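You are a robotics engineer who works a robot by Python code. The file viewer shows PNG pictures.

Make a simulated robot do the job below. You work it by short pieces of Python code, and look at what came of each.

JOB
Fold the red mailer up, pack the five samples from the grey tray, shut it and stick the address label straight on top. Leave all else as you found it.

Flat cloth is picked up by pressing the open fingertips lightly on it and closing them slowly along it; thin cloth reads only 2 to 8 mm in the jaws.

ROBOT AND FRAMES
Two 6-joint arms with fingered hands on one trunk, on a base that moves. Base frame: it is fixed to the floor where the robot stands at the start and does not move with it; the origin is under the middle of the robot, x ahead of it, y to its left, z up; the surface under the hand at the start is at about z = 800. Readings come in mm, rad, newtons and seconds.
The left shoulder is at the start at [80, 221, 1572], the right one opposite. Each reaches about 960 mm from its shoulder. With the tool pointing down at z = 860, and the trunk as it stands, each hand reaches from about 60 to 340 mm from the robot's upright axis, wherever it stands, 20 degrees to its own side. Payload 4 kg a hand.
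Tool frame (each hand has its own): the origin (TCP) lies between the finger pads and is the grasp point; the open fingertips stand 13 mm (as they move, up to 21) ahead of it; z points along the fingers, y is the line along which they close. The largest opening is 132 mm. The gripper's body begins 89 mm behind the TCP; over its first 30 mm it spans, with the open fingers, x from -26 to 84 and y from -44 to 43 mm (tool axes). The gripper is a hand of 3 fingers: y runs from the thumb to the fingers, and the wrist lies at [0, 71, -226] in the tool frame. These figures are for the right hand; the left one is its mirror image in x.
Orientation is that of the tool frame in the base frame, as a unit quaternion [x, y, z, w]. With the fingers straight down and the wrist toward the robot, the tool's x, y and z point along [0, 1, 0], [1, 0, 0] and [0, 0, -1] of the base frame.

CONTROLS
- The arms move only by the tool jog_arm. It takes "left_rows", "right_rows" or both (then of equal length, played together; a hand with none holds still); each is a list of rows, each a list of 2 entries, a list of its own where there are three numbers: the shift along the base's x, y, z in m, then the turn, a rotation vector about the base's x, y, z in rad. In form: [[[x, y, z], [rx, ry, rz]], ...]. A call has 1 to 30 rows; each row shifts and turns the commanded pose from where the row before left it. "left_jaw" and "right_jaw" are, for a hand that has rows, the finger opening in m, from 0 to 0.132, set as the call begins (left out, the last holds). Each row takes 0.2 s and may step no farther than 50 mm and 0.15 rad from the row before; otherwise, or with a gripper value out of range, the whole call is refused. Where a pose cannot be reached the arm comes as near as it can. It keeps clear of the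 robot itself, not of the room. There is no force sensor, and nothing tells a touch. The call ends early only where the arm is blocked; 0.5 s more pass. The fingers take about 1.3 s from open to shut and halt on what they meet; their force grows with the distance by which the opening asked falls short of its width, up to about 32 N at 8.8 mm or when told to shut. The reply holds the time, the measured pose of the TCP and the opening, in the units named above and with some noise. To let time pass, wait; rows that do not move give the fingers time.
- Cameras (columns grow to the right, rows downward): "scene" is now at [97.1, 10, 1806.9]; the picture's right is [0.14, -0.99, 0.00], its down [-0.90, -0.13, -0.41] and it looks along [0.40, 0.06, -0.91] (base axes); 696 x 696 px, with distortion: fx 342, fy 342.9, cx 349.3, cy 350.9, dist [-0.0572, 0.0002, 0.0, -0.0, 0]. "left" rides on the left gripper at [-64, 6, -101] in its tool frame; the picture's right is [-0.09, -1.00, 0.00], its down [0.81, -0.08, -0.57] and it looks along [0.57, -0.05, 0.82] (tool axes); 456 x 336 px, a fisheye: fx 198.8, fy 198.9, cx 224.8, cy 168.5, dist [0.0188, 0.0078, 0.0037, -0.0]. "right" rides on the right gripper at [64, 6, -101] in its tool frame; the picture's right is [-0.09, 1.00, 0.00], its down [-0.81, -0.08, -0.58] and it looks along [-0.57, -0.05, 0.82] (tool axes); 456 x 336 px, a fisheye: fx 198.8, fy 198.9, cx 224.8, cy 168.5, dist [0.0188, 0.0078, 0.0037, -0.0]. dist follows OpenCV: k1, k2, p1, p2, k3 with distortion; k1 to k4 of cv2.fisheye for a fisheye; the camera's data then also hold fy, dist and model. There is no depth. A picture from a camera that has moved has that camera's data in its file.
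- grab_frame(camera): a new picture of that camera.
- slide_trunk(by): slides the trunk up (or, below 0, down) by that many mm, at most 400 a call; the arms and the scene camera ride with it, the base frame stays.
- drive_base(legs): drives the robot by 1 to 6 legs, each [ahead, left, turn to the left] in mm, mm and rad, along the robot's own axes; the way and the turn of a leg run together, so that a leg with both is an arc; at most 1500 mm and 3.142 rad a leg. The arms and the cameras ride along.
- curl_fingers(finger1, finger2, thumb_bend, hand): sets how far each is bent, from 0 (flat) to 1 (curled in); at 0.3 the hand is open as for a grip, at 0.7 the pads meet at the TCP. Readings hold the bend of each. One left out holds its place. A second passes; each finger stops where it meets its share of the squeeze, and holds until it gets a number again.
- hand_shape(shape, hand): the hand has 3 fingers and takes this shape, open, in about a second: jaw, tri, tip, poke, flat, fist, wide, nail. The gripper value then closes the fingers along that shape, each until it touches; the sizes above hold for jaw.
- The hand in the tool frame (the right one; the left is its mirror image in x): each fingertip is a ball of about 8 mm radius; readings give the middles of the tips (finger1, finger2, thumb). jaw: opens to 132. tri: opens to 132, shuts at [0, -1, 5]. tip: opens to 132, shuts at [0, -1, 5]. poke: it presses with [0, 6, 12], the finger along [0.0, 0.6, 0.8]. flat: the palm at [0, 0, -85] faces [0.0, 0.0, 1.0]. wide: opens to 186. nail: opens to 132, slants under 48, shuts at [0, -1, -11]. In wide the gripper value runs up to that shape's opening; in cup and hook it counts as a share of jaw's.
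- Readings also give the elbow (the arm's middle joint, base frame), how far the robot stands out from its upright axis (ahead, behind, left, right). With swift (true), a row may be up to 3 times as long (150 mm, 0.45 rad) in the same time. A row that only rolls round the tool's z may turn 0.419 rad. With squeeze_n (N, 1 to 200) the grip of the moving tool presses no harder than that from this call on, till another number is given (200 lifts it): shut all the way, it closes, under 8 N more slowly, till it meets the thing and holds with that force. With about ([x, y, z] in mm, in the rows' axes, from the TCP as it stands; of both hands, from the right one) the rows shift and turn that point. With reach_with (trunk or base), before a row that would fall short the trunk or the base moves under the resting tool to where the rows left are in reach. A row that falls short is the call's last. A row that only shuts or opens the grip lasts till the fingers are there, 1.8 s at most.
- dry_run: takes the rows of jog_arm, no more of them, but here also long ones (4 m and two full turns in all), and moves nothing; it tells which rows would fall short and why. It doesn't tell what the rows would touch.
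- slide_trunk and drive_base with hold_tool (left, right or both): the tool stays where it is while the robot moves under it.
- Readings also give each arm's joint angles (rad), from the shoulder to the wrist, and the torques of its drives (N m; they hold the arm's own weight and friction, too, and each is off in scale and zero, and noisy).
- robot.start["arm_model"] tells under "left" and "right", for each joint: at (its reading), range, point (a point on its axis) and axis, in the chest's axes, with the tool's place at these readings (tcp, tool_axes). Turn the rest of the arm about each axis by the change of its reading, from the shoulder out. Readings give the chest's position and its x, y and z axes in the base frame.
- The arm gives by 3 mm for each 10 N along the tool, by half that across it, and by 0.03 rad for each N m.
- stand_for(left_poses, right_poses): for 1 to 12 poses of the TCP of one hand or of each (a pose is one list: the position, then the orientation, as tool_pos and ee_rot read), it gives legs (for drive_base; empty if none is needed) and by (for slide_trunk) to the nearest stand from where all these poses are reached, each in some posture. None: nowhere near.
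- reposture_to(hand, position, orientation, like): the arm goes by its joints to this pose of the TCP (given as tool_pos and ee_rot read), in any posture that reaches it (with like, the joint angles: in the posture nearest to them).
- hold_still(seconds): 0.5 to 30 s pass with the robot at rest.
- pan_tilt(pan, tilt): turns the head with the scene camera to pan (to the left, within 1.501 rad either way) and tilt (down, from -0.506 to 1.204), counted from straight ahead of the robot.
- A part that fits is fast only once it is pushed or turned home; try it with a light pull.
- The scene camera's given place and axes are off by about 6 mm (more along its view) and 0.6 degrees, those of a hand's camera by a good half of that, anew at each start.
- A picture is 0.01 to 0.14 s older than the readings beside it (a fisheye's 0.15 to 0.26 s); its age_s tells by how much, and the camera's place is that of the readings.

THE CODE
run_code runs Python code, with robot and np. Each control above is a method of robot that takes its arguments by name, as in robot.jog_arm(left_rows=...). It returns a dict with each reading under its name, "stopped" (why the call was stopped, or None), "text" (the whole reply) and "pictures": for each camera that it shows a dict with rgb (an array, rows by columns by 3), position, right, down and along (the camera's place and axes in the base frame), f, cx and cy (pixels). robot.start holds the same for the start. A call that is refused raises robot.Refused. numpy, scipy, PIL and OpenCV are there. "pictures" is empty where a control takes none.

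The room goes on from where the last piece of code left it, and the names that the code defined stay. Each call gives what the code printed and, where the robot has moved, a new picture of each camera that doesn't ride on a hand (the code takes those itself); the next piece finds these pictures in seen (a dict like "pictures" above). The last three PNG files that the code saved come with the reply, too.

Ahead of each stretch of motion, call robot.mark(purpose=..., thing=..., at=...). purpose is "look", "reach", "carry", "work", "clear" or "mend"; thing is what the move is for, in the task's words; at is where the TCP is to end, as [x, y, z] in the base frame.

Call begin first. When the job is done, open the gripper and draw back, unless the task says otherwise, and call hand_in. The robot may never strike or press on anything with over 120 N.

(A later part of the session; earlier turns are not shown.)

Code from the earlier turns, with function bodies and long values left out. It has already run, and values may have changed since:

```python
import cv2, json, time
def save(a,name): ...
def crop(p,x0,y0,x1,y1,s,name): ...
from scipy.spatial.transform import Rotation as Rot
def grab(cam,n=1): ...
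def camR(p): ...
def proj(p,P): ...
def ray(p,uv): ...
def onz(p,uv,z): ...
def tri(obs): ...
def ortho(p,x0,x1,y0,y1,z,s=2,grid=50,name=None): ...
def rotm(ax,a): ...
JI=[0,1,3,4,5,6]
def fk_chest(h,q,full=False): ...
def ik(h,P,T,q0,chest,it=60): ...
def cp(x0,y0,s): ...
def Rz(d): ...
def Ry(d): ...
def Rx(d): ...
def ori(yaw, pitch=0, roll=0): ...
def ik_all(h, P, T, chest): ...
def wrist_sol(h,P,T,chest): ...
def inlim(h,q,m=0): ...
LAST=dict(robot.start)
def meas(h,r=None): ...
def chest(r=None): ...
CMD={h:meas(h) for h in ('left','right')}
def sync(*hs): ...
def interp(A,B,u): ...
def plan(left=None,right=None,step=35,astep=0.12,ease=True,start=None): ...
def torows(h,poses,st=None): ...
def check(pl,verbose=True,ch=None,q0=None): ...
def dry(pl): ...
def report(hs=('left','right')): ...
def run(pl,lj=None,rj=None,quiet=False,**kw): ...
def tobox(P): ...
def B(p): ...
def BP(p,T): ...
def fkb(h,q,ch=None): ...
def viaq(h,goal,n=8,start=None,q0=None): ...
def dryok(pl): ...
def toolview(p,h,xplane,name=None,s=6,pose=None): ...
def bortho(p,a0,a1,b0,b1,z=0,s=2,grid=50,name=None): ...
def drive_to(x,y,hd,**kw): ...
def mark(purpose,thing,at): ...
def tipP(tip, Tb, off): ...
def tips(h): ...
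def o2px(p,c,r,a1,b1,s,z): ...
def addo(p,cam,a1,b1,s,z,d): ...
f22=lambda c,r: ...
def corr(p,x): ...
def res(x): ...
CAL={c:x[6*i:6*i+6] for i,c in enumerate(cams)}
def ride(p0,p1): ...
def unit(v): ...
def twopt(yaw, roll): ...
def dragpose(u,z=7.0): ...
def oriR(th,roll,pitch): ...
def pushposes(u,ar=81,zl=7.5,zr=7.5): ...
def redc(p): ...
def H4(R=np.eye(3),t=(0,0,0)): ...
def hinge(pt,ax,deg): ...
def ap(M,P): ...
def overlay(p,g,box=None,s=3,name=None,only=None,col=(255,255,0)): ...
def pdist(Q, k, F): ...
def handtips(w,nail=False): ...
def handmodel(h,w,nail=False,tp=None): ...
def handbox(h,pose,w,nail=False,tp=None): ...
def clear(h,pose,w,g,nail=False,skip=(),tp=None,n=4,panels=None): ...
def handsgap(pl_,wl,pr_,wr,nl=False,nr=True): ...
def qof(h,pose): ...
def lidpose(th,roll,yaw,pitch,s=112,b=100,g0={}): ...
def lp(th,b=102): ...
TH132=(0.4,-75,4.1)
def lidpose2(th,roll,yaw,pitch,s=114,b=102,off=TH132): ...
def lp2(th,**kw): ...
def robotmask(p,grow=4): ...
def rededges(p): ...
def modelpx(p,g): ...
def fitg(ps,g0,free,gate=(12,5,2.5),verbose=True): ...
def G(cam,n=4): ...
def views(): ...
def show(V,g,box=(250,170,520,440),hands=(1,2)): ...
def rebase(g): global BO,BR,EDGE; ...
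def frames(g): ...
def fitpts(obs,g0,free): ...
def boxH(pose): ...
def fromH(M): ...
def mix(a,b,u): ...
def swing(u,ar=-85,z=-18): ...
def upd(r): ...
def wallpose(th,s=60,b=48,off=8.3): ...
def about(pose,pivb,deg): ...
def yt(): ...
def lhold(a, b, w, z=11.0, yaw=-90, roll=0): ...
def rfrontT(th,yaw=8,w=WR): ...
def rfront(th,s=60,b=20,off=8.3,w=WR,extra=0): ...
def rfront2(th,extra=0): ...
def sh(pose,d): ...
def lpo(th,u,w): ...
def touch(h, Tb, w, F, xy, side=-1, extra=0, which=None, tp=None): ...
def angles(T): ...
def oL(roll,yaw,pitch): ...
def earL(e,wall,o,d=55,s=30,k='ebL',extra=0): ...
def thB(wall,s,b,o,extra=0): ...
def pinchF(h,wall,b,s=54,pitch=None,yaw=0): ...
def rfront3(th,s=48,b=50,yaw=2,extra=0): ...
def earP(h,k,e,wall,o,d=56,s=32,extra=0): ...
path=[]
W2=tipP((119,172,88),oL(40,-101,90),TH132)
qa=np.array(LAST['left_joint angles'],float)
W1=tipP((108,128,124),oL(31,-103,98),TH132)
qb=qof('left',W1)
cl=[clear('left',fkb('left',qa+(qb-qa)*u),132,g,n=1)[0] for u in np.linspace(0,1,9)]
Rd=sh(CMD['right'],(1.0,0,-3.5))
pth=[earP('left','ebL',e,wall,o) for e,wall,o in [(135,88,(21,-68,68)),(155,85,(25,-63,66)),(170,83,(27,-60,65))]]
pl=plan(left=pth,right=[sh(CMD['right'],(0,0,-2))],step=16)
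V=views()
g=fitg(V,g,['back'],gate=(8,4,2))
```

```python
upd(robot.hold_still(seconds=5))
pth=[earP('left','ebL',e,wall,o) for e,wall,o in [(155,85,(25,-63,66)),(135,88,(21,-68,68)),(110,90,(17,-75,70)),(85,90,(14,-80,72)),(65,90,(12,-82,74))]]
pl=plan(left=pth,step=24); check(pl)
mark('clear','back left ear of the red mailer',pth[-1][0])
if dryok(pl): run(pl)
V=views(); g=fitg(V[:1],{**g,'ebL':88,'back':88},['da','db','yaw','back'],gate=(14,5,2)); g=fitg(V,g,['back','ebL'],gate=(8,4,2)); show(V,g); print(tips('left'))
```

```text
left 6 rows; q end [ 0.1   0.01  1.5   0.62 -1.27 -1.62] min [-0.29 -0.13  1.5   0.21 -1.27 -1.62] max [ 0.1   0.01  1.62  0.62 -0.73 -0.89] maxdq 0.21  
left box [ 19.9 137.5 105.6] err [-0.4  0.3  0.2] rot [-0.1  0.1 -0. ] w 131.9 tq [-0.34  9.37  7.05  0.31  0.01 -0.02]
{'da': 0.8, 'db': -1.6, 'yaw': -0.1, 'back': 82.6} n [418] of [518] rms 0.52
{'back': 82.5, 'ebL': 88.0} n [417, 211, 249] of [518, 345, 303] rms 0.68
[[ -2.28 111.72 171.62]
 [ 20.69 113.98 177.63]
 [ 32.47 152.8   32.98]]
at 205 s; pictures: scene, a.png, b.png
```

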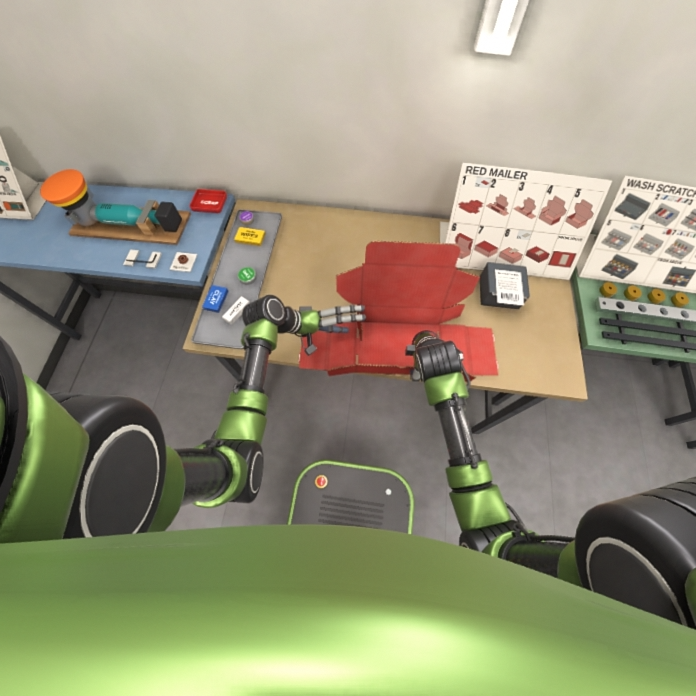

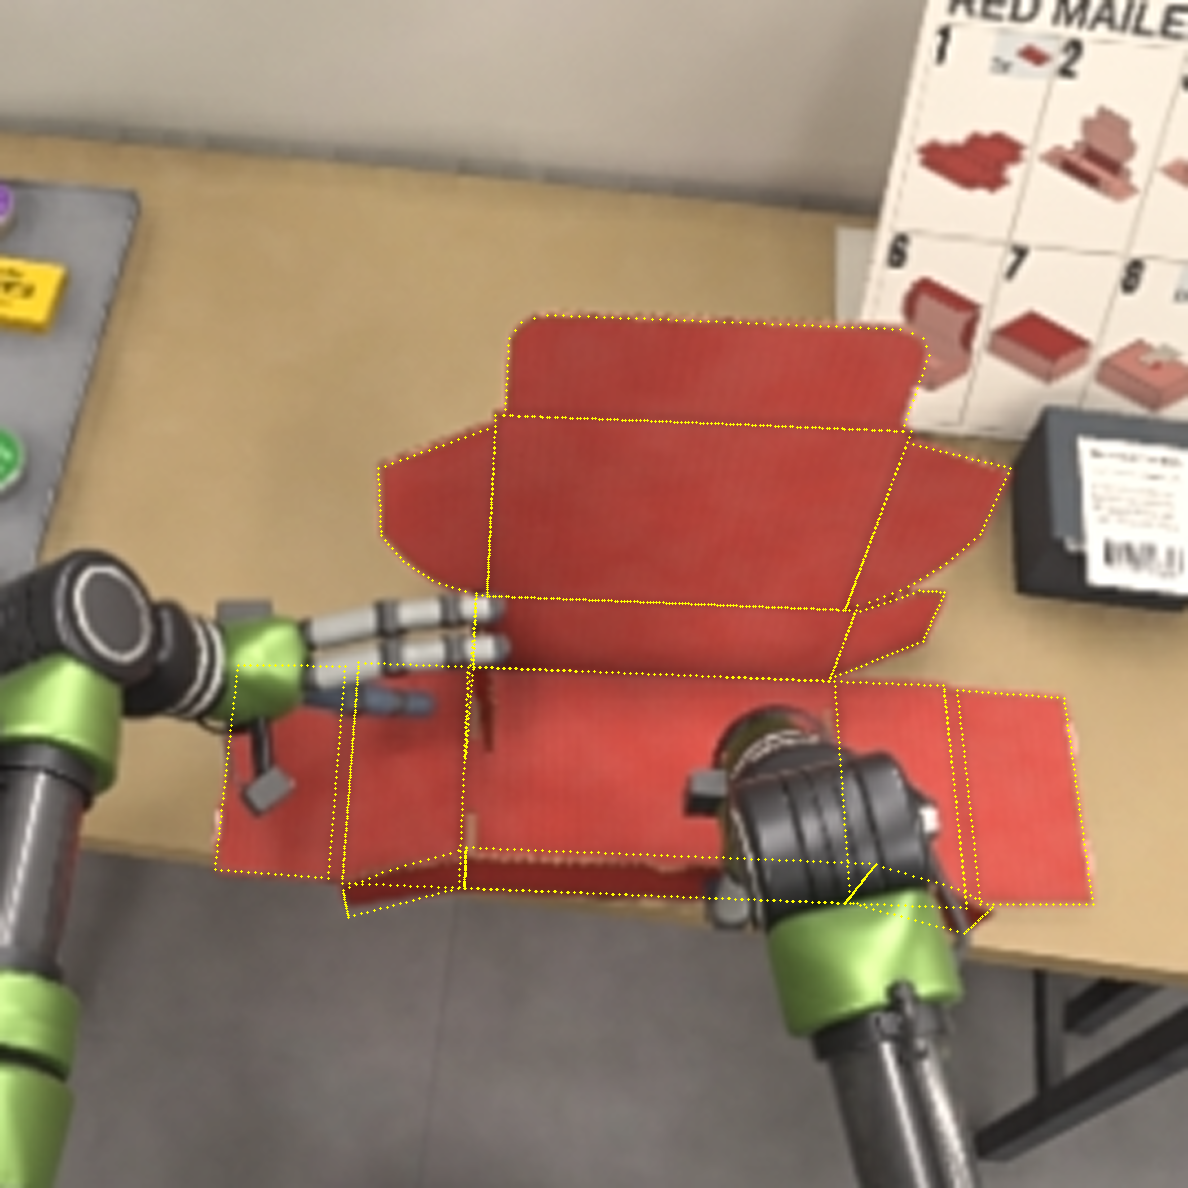

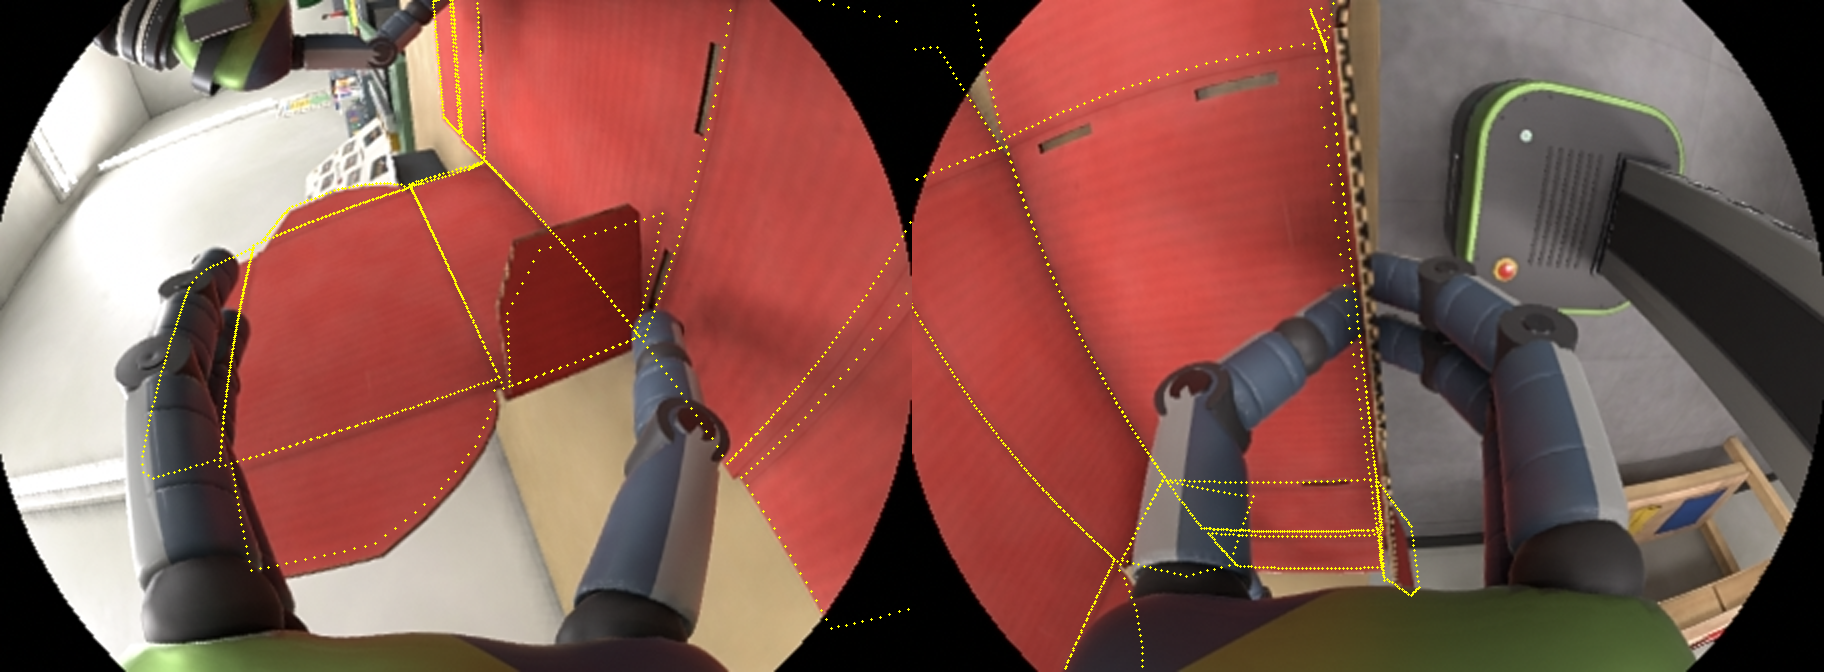

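```python
g=fitpts([(V[1],'ebL',(83,197),(316,102.5)),(V[1],'ebL',(136,197),(257,120.5))],g,['ebL'])
g['front']=88
EF=[(-18,(0,-66,76),64,-7),(-5,(0,-68,76),60,-1),(20,(0,-72,76),57,0),(45,(0,-80,76),56,0),(70,(0,-88,76),56,0),(95,(0,-96,77),56,0),(120,(0,-104,78),56,0),(142,(0,-111,79),56,0),(161,(0,-116,80),56,0)]
pathF=[]
for e,o,d,ex in EF:
    P_=sh(earP('left','efL',e,88,o,d=d,extra=ex),(-1.5,0,0)); pathF.append(P_); q=qof('left',P_); gg={**g,'efL':e}
    print(e,tobox(P_[0]).round(),clear('left',P_,132,gg,n=3,skip=('thtip',)),handsgap(P_,132,CMD['right'],0,nr=False),None if q is None else q[JI].round(2))
W1=tipP((-10,205,42),oL(6,-78,75),TH132); W2=tipP((-105,218,38),oL(0,-68,76),TH132)
pl=plan(left=[W1,W2,pathF[0]],step=35); check(pl)
for P_ in pl['left']: print(clear('left',P_,132,g,n=2))
```

```text
{'ebL': 101.1} [1.9 2.6]
-18 [-112.  164.  106.] [('efL/thmid', 11.5), ('table/thmid', 48.1), ('outL/thmid', 50.2)] (136, 'f1tip', 'palm') [ 0.18 -0.42  1.88  0.62 -1.29 -1.35]
-5 [-93. 167. 107.] [('efL/thmid', 7.9), ('table/thmid', 36.5), ('outL/thmid', 36.9)] (136, 'f1tip', 'palm') [ 0.19 -0.35  1.84  0.62 -1.34 -1.38]
20 [-68. 165. 107.] [('efL/thmid', 13.2), ('outL/thmid', 29.7), ('stripL/thmid', 29.8)] (134, 'f1tip', 'palm') [ 0.19 -0.25  1.76  0.62 -1.39 -1.42]
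45 [-47. 154. 108.] [('efL/thmid', 17.1), ('outL/thmid', 30.5), ('stripL/thmid', 32.0)] (126, 'f1tip', 'palm') [ 0.16 -0.12  1.65  0.63 -1.47 -1.51]
70 [-33. 135. 109.] [('efL/thmid', 19.1), ('outL/thmid', 31.0), ('table/thmid', 34.0)] (111, 'f1tip', 'palm') [ 0.11 -0.01  1.53  0.63 -1.52 -1.58]
95 [-27. 113. 109.] [('efL/thmid', 19.3), ('outL/thmid', 31.0), ('table/thmid', 34.0)] (94, 'f1tip', 'palm') [ 0.06  0.08  1.42  0.64 -1.56 -1.67]
120 [-32.  90. 109.] [('efL/thmid', 17.5), ('ebL/thmid', 28.0), ('base/thmid', 30.5)] (73, 'f1tip', 'palm') [ 0.    0.16  1.31  0.66 -1.59 -1.75]
142 [-44.  74. 109.] [('efL/thmid', 14.6), ('ebL/thmid', 29.1), ('base/thmid', 29.8)] (55, 'f2tip', 'palm') [-0.04  0.2   1.24  0.66 -1.61 -1.82]
161 [-59.  63. 109.] [('efL/thmid', 11.0), ('front/thmid', 22.8), ('base/thmid', 28.9)] (41, 'f2tip', 'palm') [-0.08  0.22  1.2   0.67 -1.64 -1.88]
left 7 rows; q end [ 0.18 -0.42  1.88  0.62 -1.29 -1.35] min [ 0.14 -0.42  1.53  0.62 -1.44 -1.61] max [ 0.34 -0.02  1.88  0.63 -1.29 -1.35] maxdq 0.10  
[('outL/thtip', 24.6), ('table/thtip', 27.6)]
[('outL/thtip', 28.9), ('stripL/thtip', 29.3)]
[('inL/thtip', 30.3), ('stripL/thtip', 30.3)]
[('inL/thtip', 28.8), ('stripL/thtip', 29.2)]
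[('efL/thtip', 15.7), ('table/thtip', 32.9)]
[('efL/thtip', 0.2), ('table/thtip', 36.5)]
[('efL/thtip', 9.1), ('table/thtip', 38.1)]
at 205 s; pictures: none, as the robot has not moved
```

```python
W1=tipP((-30,205,42),oL(5,-77,75),TH132); W2=tipP((-122,214,37),oL(0,-67,76),TH132)
pl=plan(left=[W1,W2,pathF[0]],step=35); print(min(clear('left',P_,132,g,n=1)[0][1] for P_ in pl['left']))
mark('reach','front left ear of the red mailer',pathF[0][0])
if dryok(pl): run(pl)
mark('work','fold the front left ear of the red mailer',pathF[-1][0])
pl=plan(left=pathF[1:],step=20); check(pl)
if dryok(pl): run(pl)
V=views(); g=fitg(V[:1],{**g,'efL':158},['da','db','yaw','back'],gate=(8,4,2)); show(V,g); print(tips('left')); report()
```

```text
6.9
left box [-112.4  165.2  107.5] err [0.1 1.  1.7] rot [-0.1  0.2 -0.1] w 131.9 tq [ 0.29  0.7   5.82  0.28 -0.04 -0.12]
left 10 rows; q end [-0.08  0.23  1.19  0.67 -1.63 -1.88] min [-0.08 -0.38  1.19  0.62 -1.63 -1.88] max [ 0.19  0.23  1.85  0.67 -1.31 -1.37] maxdq 0.10  
left box [-61.1  64.1 108.1] err [-1.9  0.7 -0.7] rot [-0.1 -0.1  0.2] w 131.9 tq [-0.38 11.81  6.56  0.62 -0.31 -0.15]
{'da': 0.3, 'db': -1.8, 'yaw': -0.0, 'back': 82.5} n [445] of [552] rms 0.55
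[[-79.11  53.84 179.38]
 [-58.09  42.65 180.7 ]
 [-57.68  71.18  33.83]]
left box [-61.1  64.1 108.1] err [-1.9  0.7 -0.7] rot [-0.1 -0.1  0.2] w 131.9 tq [-0.38 11.81  6.56  0.62 -0.31 -0.15]
right box [-84.5 -40.9  53.5] err [-1.7 -1.3  0. ] rot [-0.6  0.2 -0.4] w 1.8 tq [0.95 3.57 6.65 0.09 0.34 0.06]
at 211 s; pictures: scene, a.png, b.png
```

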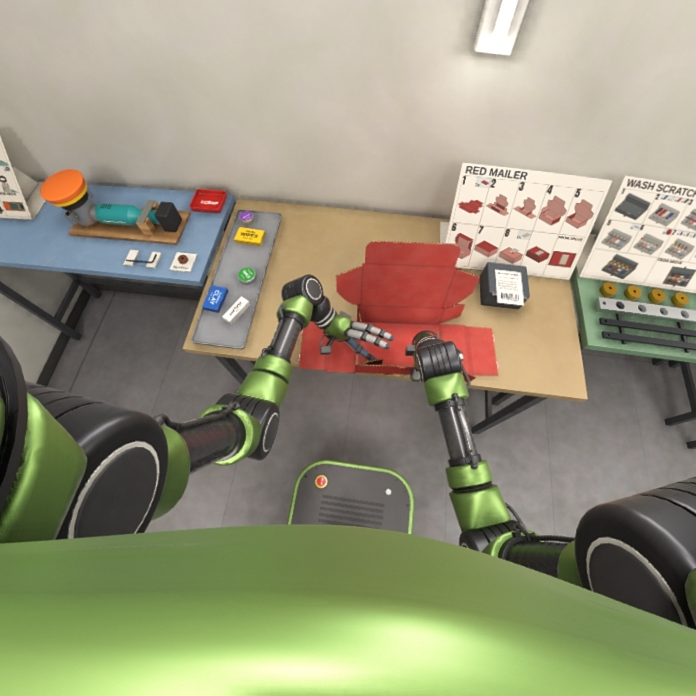

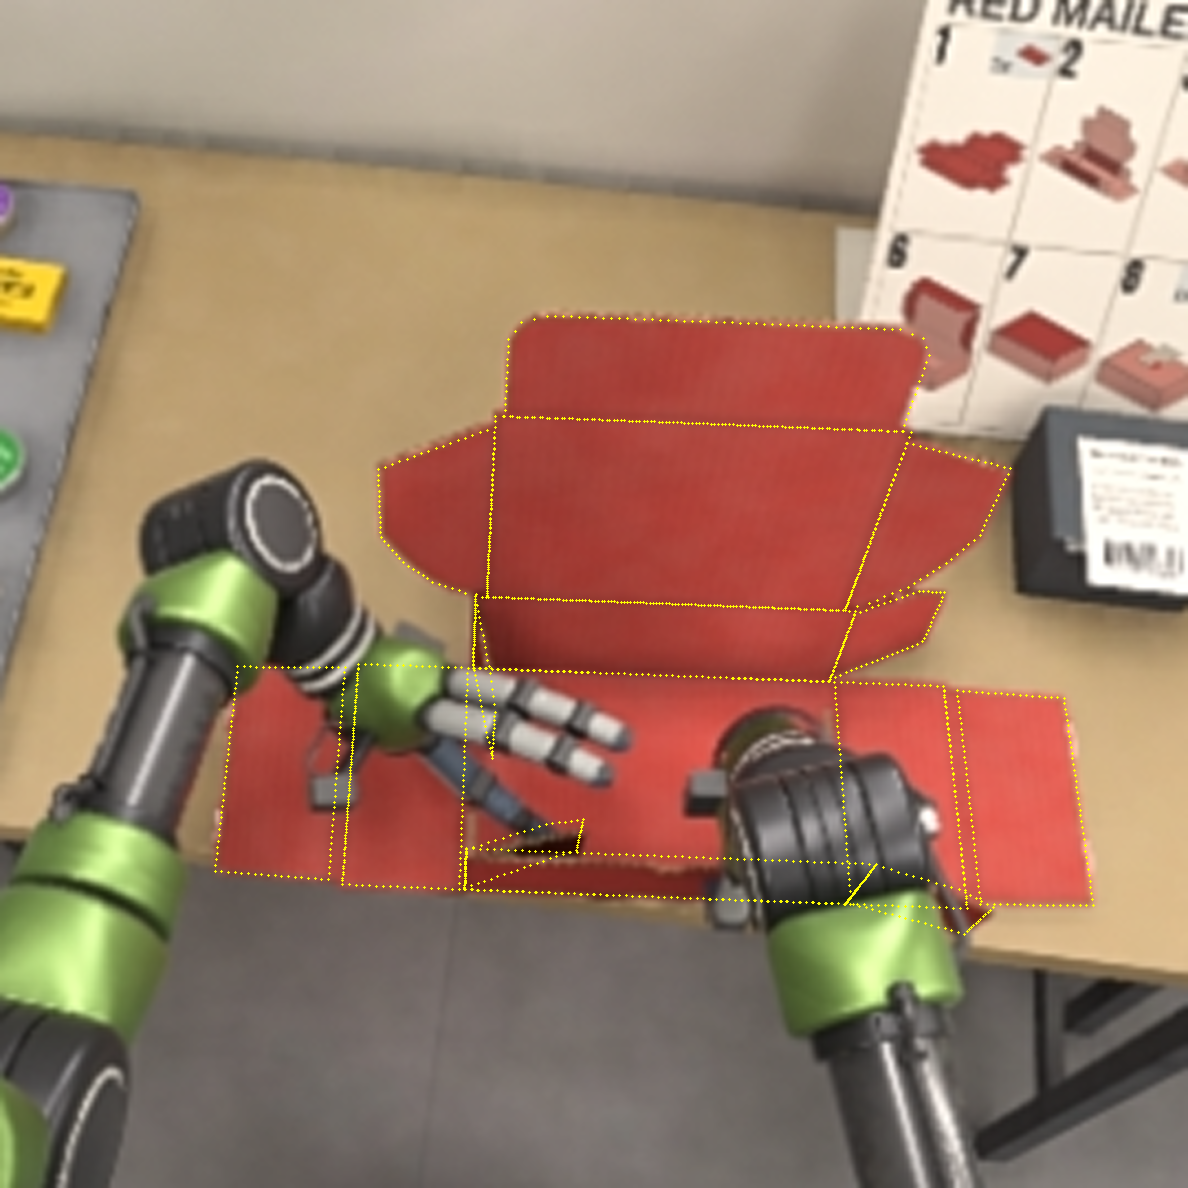

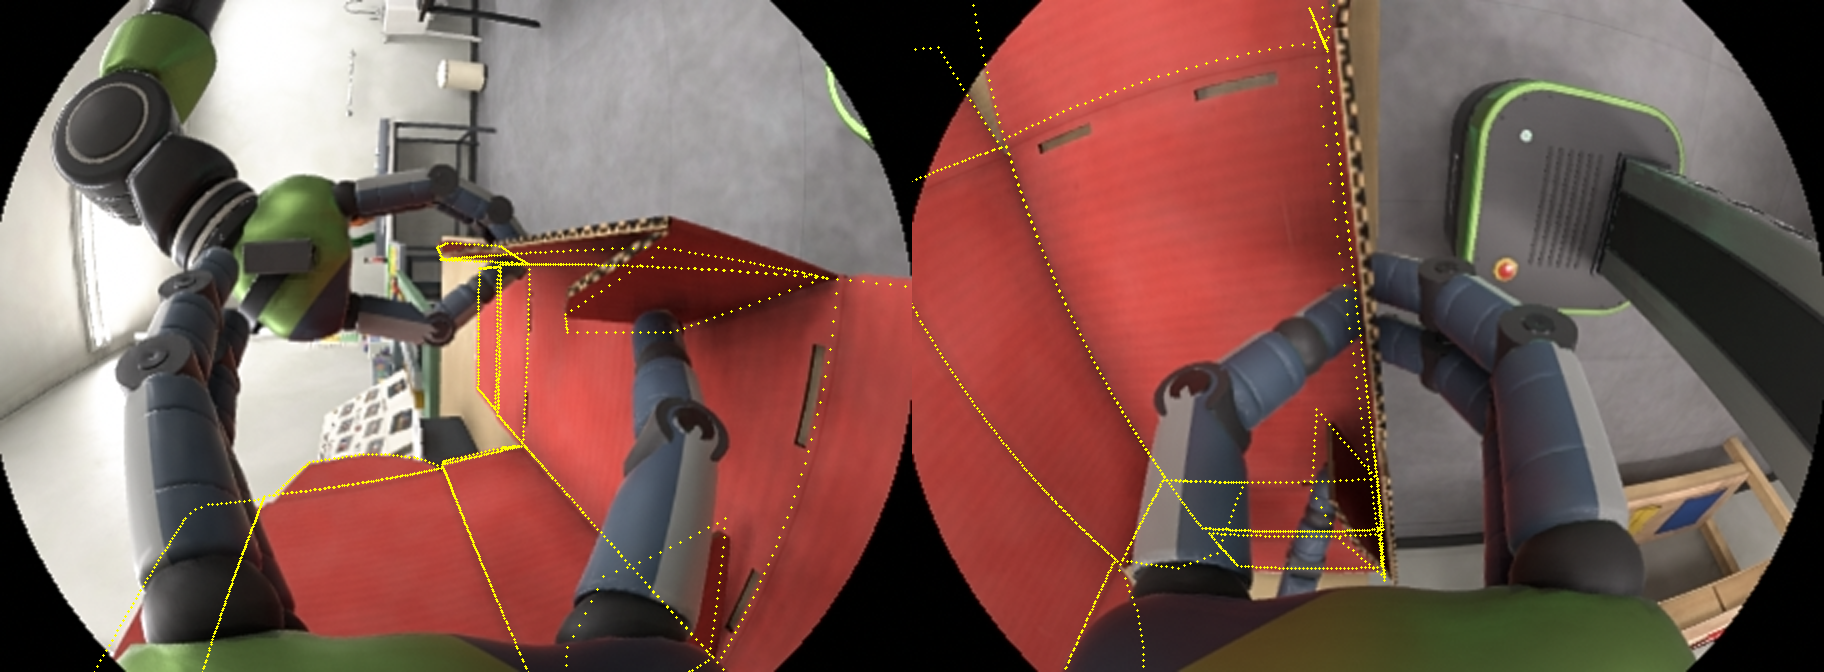

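```python
g=fitpts([(V[1],'front',(-155,121),(335,109)),(V[1],'efL',(-136,197),(283.5,150))],g,['front','efL'])
upd(robot.hold_still(seconds=3))
pth=[pathF[k] for k in (7,6,5,4)]
mark('clear','front left ear of the red mailer',pth[-1][0])
run(plan(left=pth,step=26))
V=views(); g=fitg(V,{**g,'efL':92},['efL'],gate=(8,4,2)); show(V,g)
```

```text
{'front': 83.6, 'efL': 163.8} [2.2 0.9]
left box [-32.8 134.8 107.8] err [ 0.  -0.6 -1. ] rot [-0.1 -0.  -0.1] w 131.7 tq [ 0.35  7.9   6.44  0.37 -0.12 -0.11]
{'efL': 73.8} n [426, 331, 239] of [520, 524, 289] rms 0.73
at 215 s; pictures: scene, a.png, b.png
```

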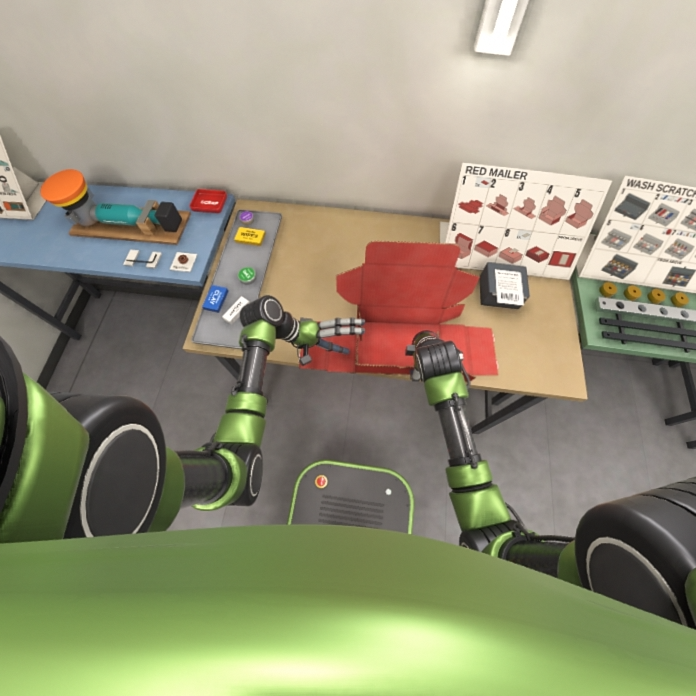

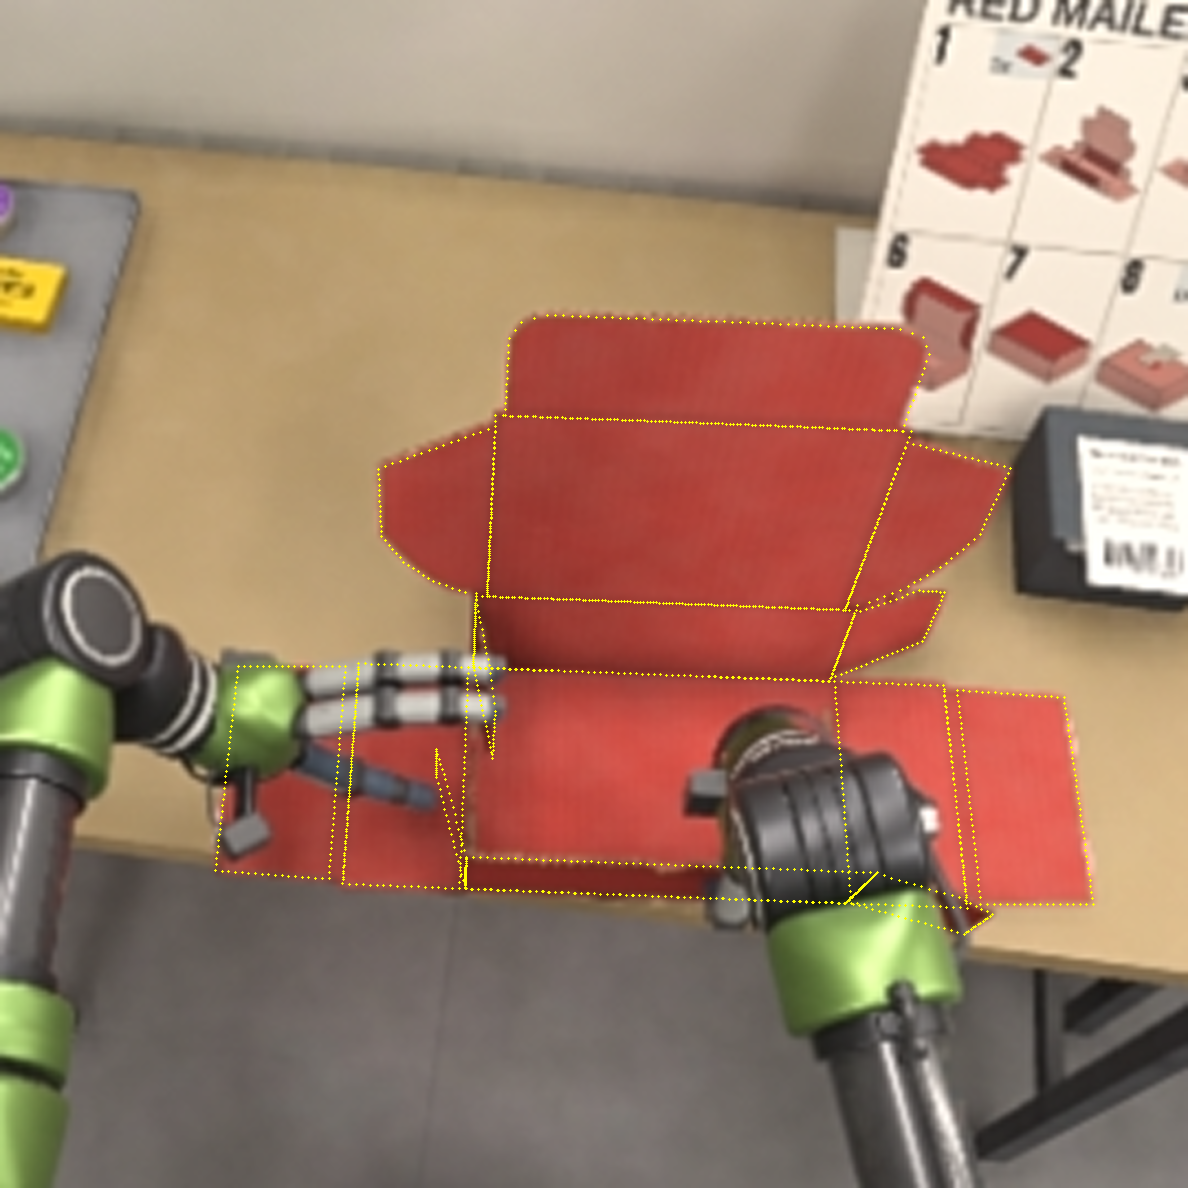

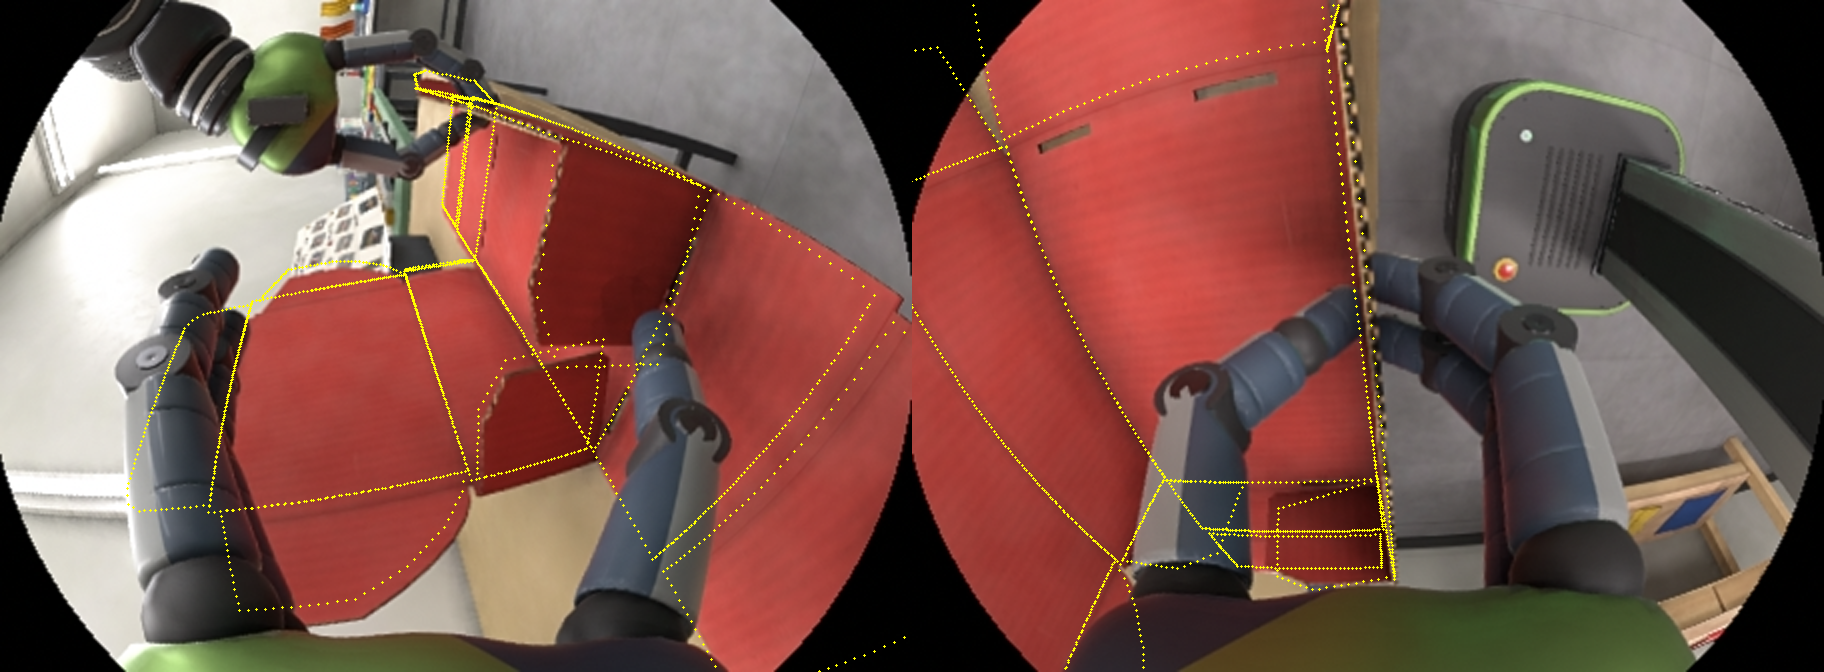

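```python
V=views(); g=fitg(V,{**g,'efL':95},['da','db','yaw','efL','ebL','back'],gate=(4,2)); show(V,g)
im=bortho(V[1],-100,100,90,300,z=3,s=5,grid=20)
save(im,'c.png')
```

```text
{'da': 0.7, 'db': -1.5, 'yaw': 0.6, 'efL': 79.6, 'ebL': 127.8, 'back': 82.5} n [429, 388, 252] of [520, 524, 292] rms 0.68
at 215 s; pictures: a.png, b.png, c.png
```

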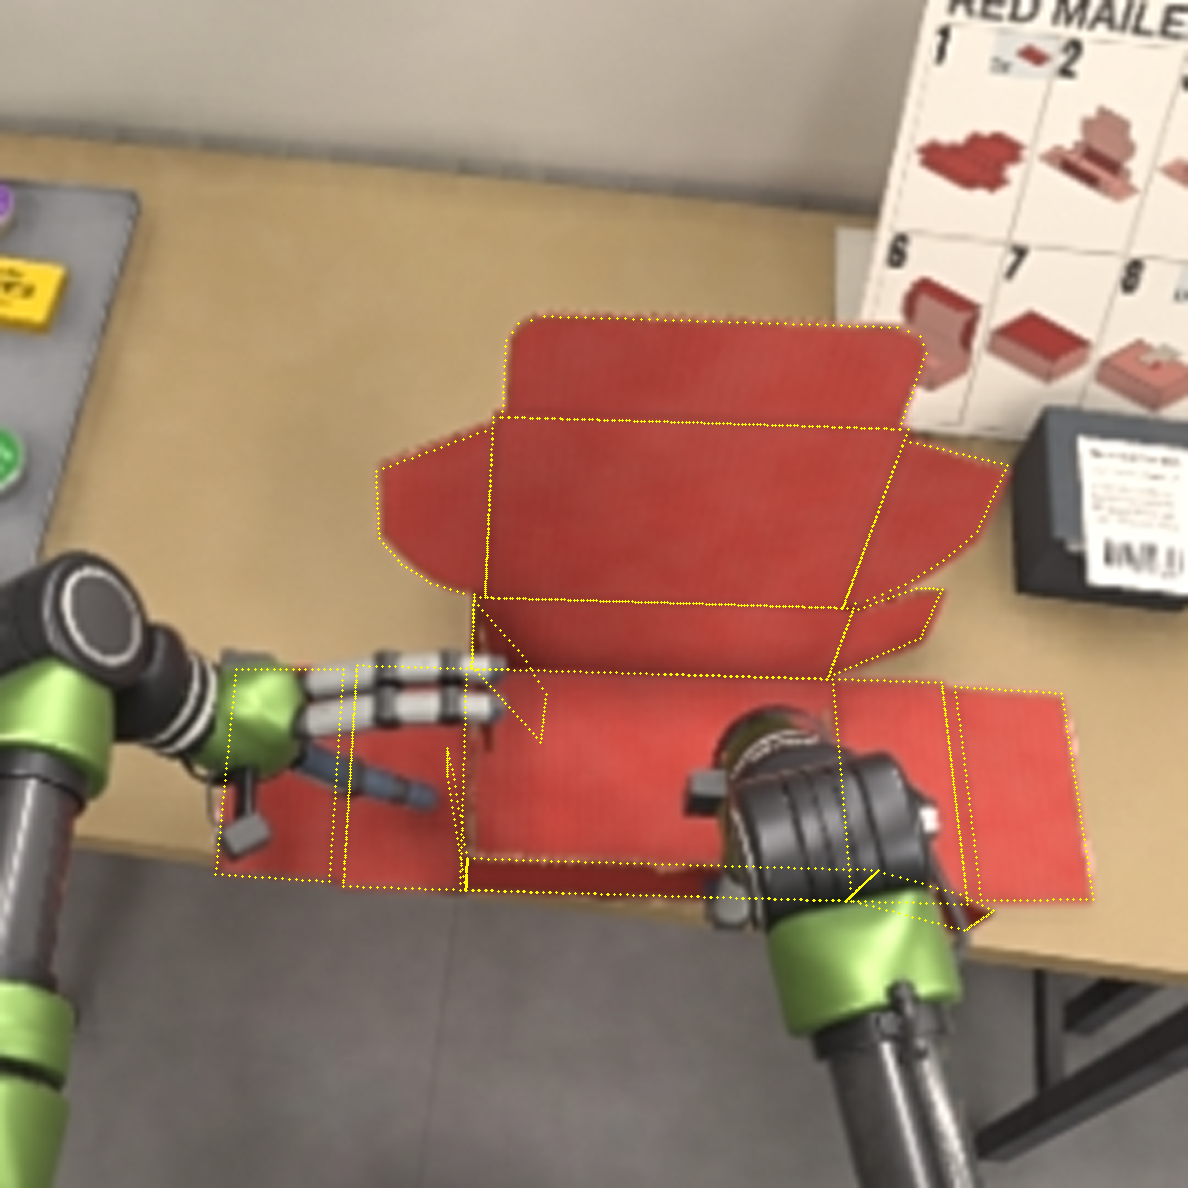

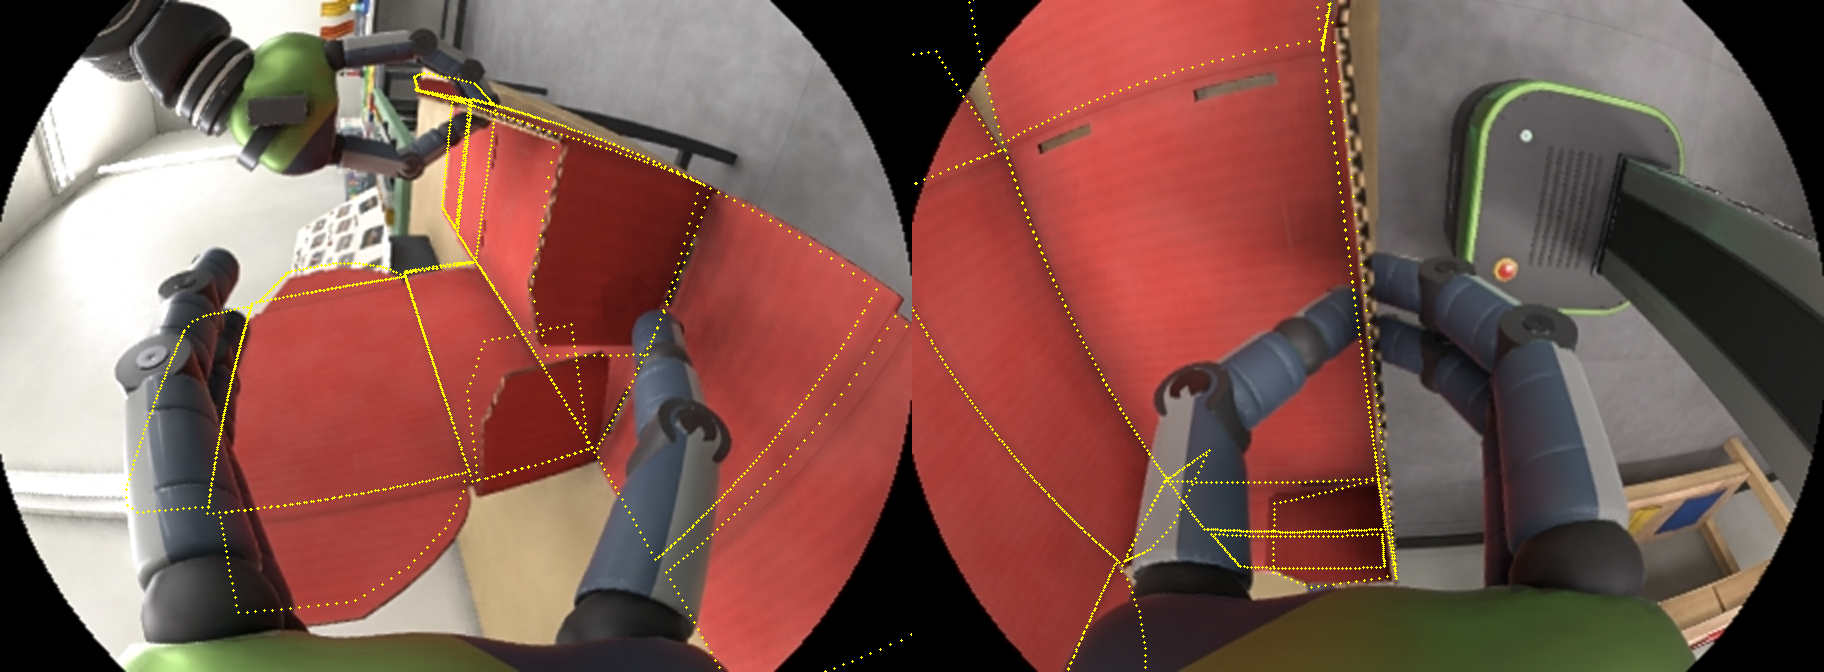

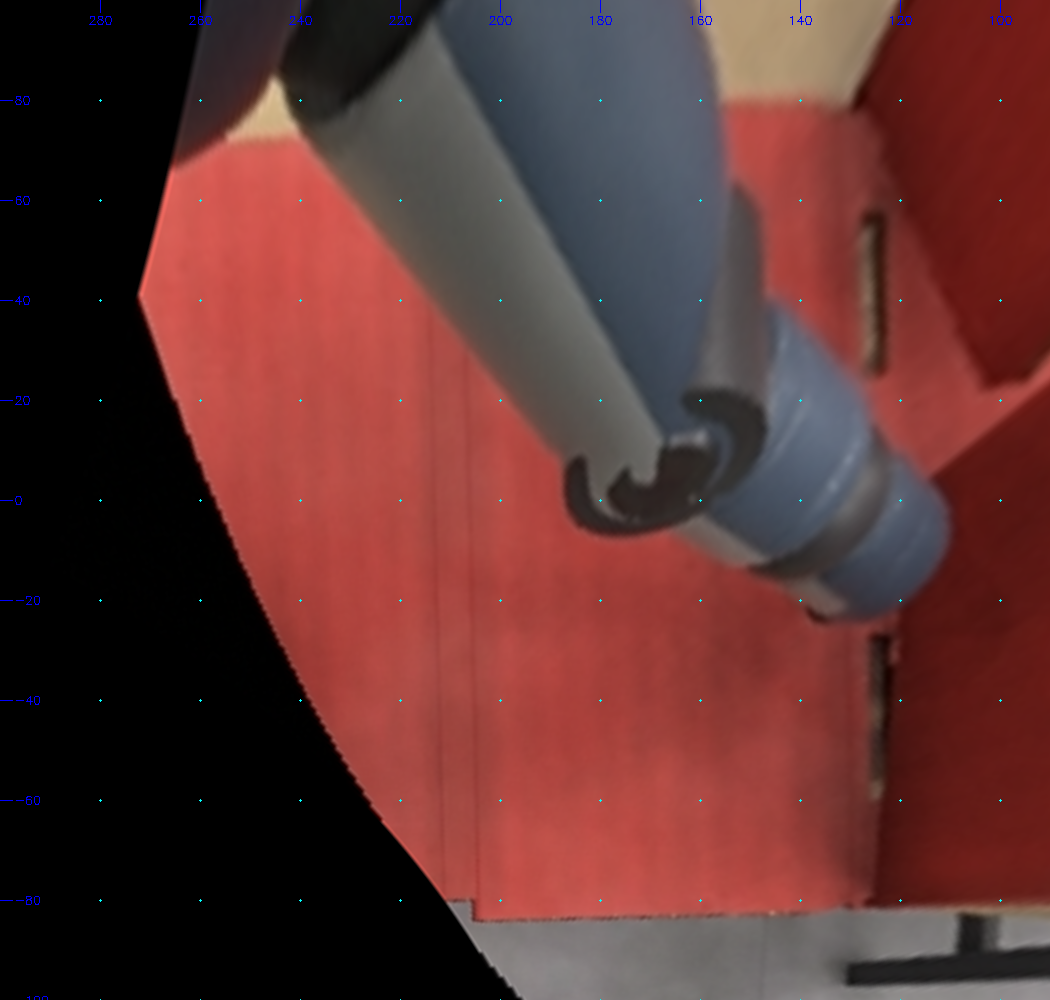

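```python
im=bortho(V[2],-100,100,-230,-20,z=3,s=5,grid=20); save(im,'a.png')
im=bortho(V[0],-120,120,-300,300,z=3,s=3,grid=20); save(im,'b.png')
print(CAL, V[1]['position'], tobox(V[1]['position']), tobox(V[2]['position']), LAST['robot x, y, heading'], LAST['chest position'])
```

```text
{'left': array([ 0.21, -0.98, -0.7 ,  0.64, -0.01, -0.44]), 'right': array([-0.03,  2.71, -4.92,  0.12, -0.15,  0.03]), 'scene': array([-0.29, -1.21, -2.08,  0.05,  0.09, -0.05])} [282.61 257.55 935.61] [-101.95  229.17  135.61] [ -90.52 -103.6   160.69] [-98.5, 70.2, 0.106] [-95.7, 68.4, 1460.8]
at 215 s; pictures: a.png, b.png
```

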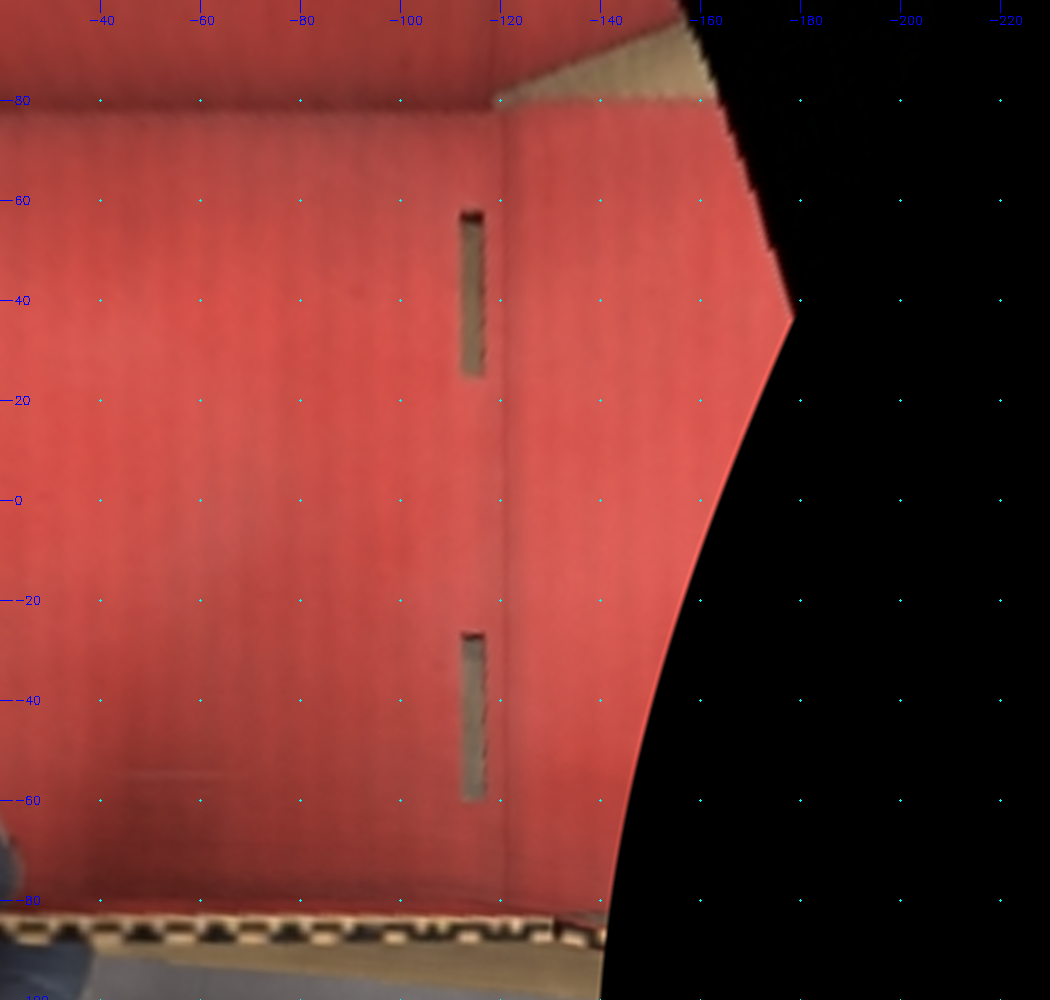

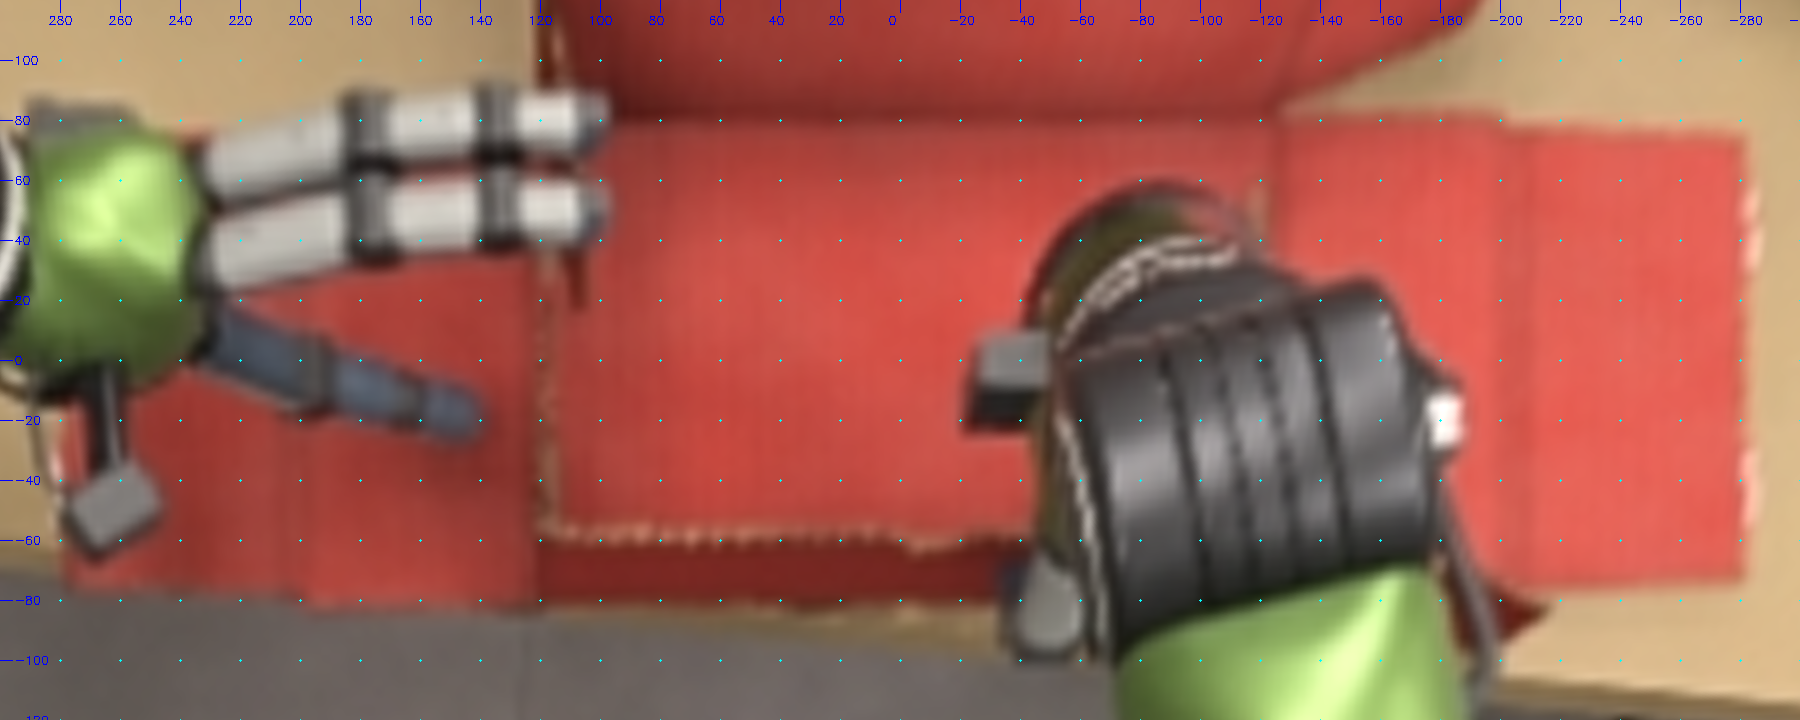

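```python
def marks(p,box,s,pts):
    x0,y0,x1,y1=box; im=cv2.resize(p['rgb'][y0:y1,x0:x1],None,fx=s,fy=s,interpolation=cv2.INTER_CUBIC)
    for X in pts:
        u=(proj(p,X)-[x0,y0]+.5)*s-.5; r=8/np.linalg.norm(X-p['position'])*p['f']*s
        cv2.circle(im,(int(round(u[0])),int(round(u[1]))),int(round(r)),(255,255,0),1)
    return im
pts=list(B(tips('left')))+list(B(tips('right')))
save(marks(V[0],(320,305,440,395),12,pts),'a.png')
save(np.hstack([marks(V[1],(60,40,380,220),3,pts),marks(V[2],(120,100,440,280),3,pts)]),'b.png')
```

```text
at 215 s; pictures: a.png, b.png
```

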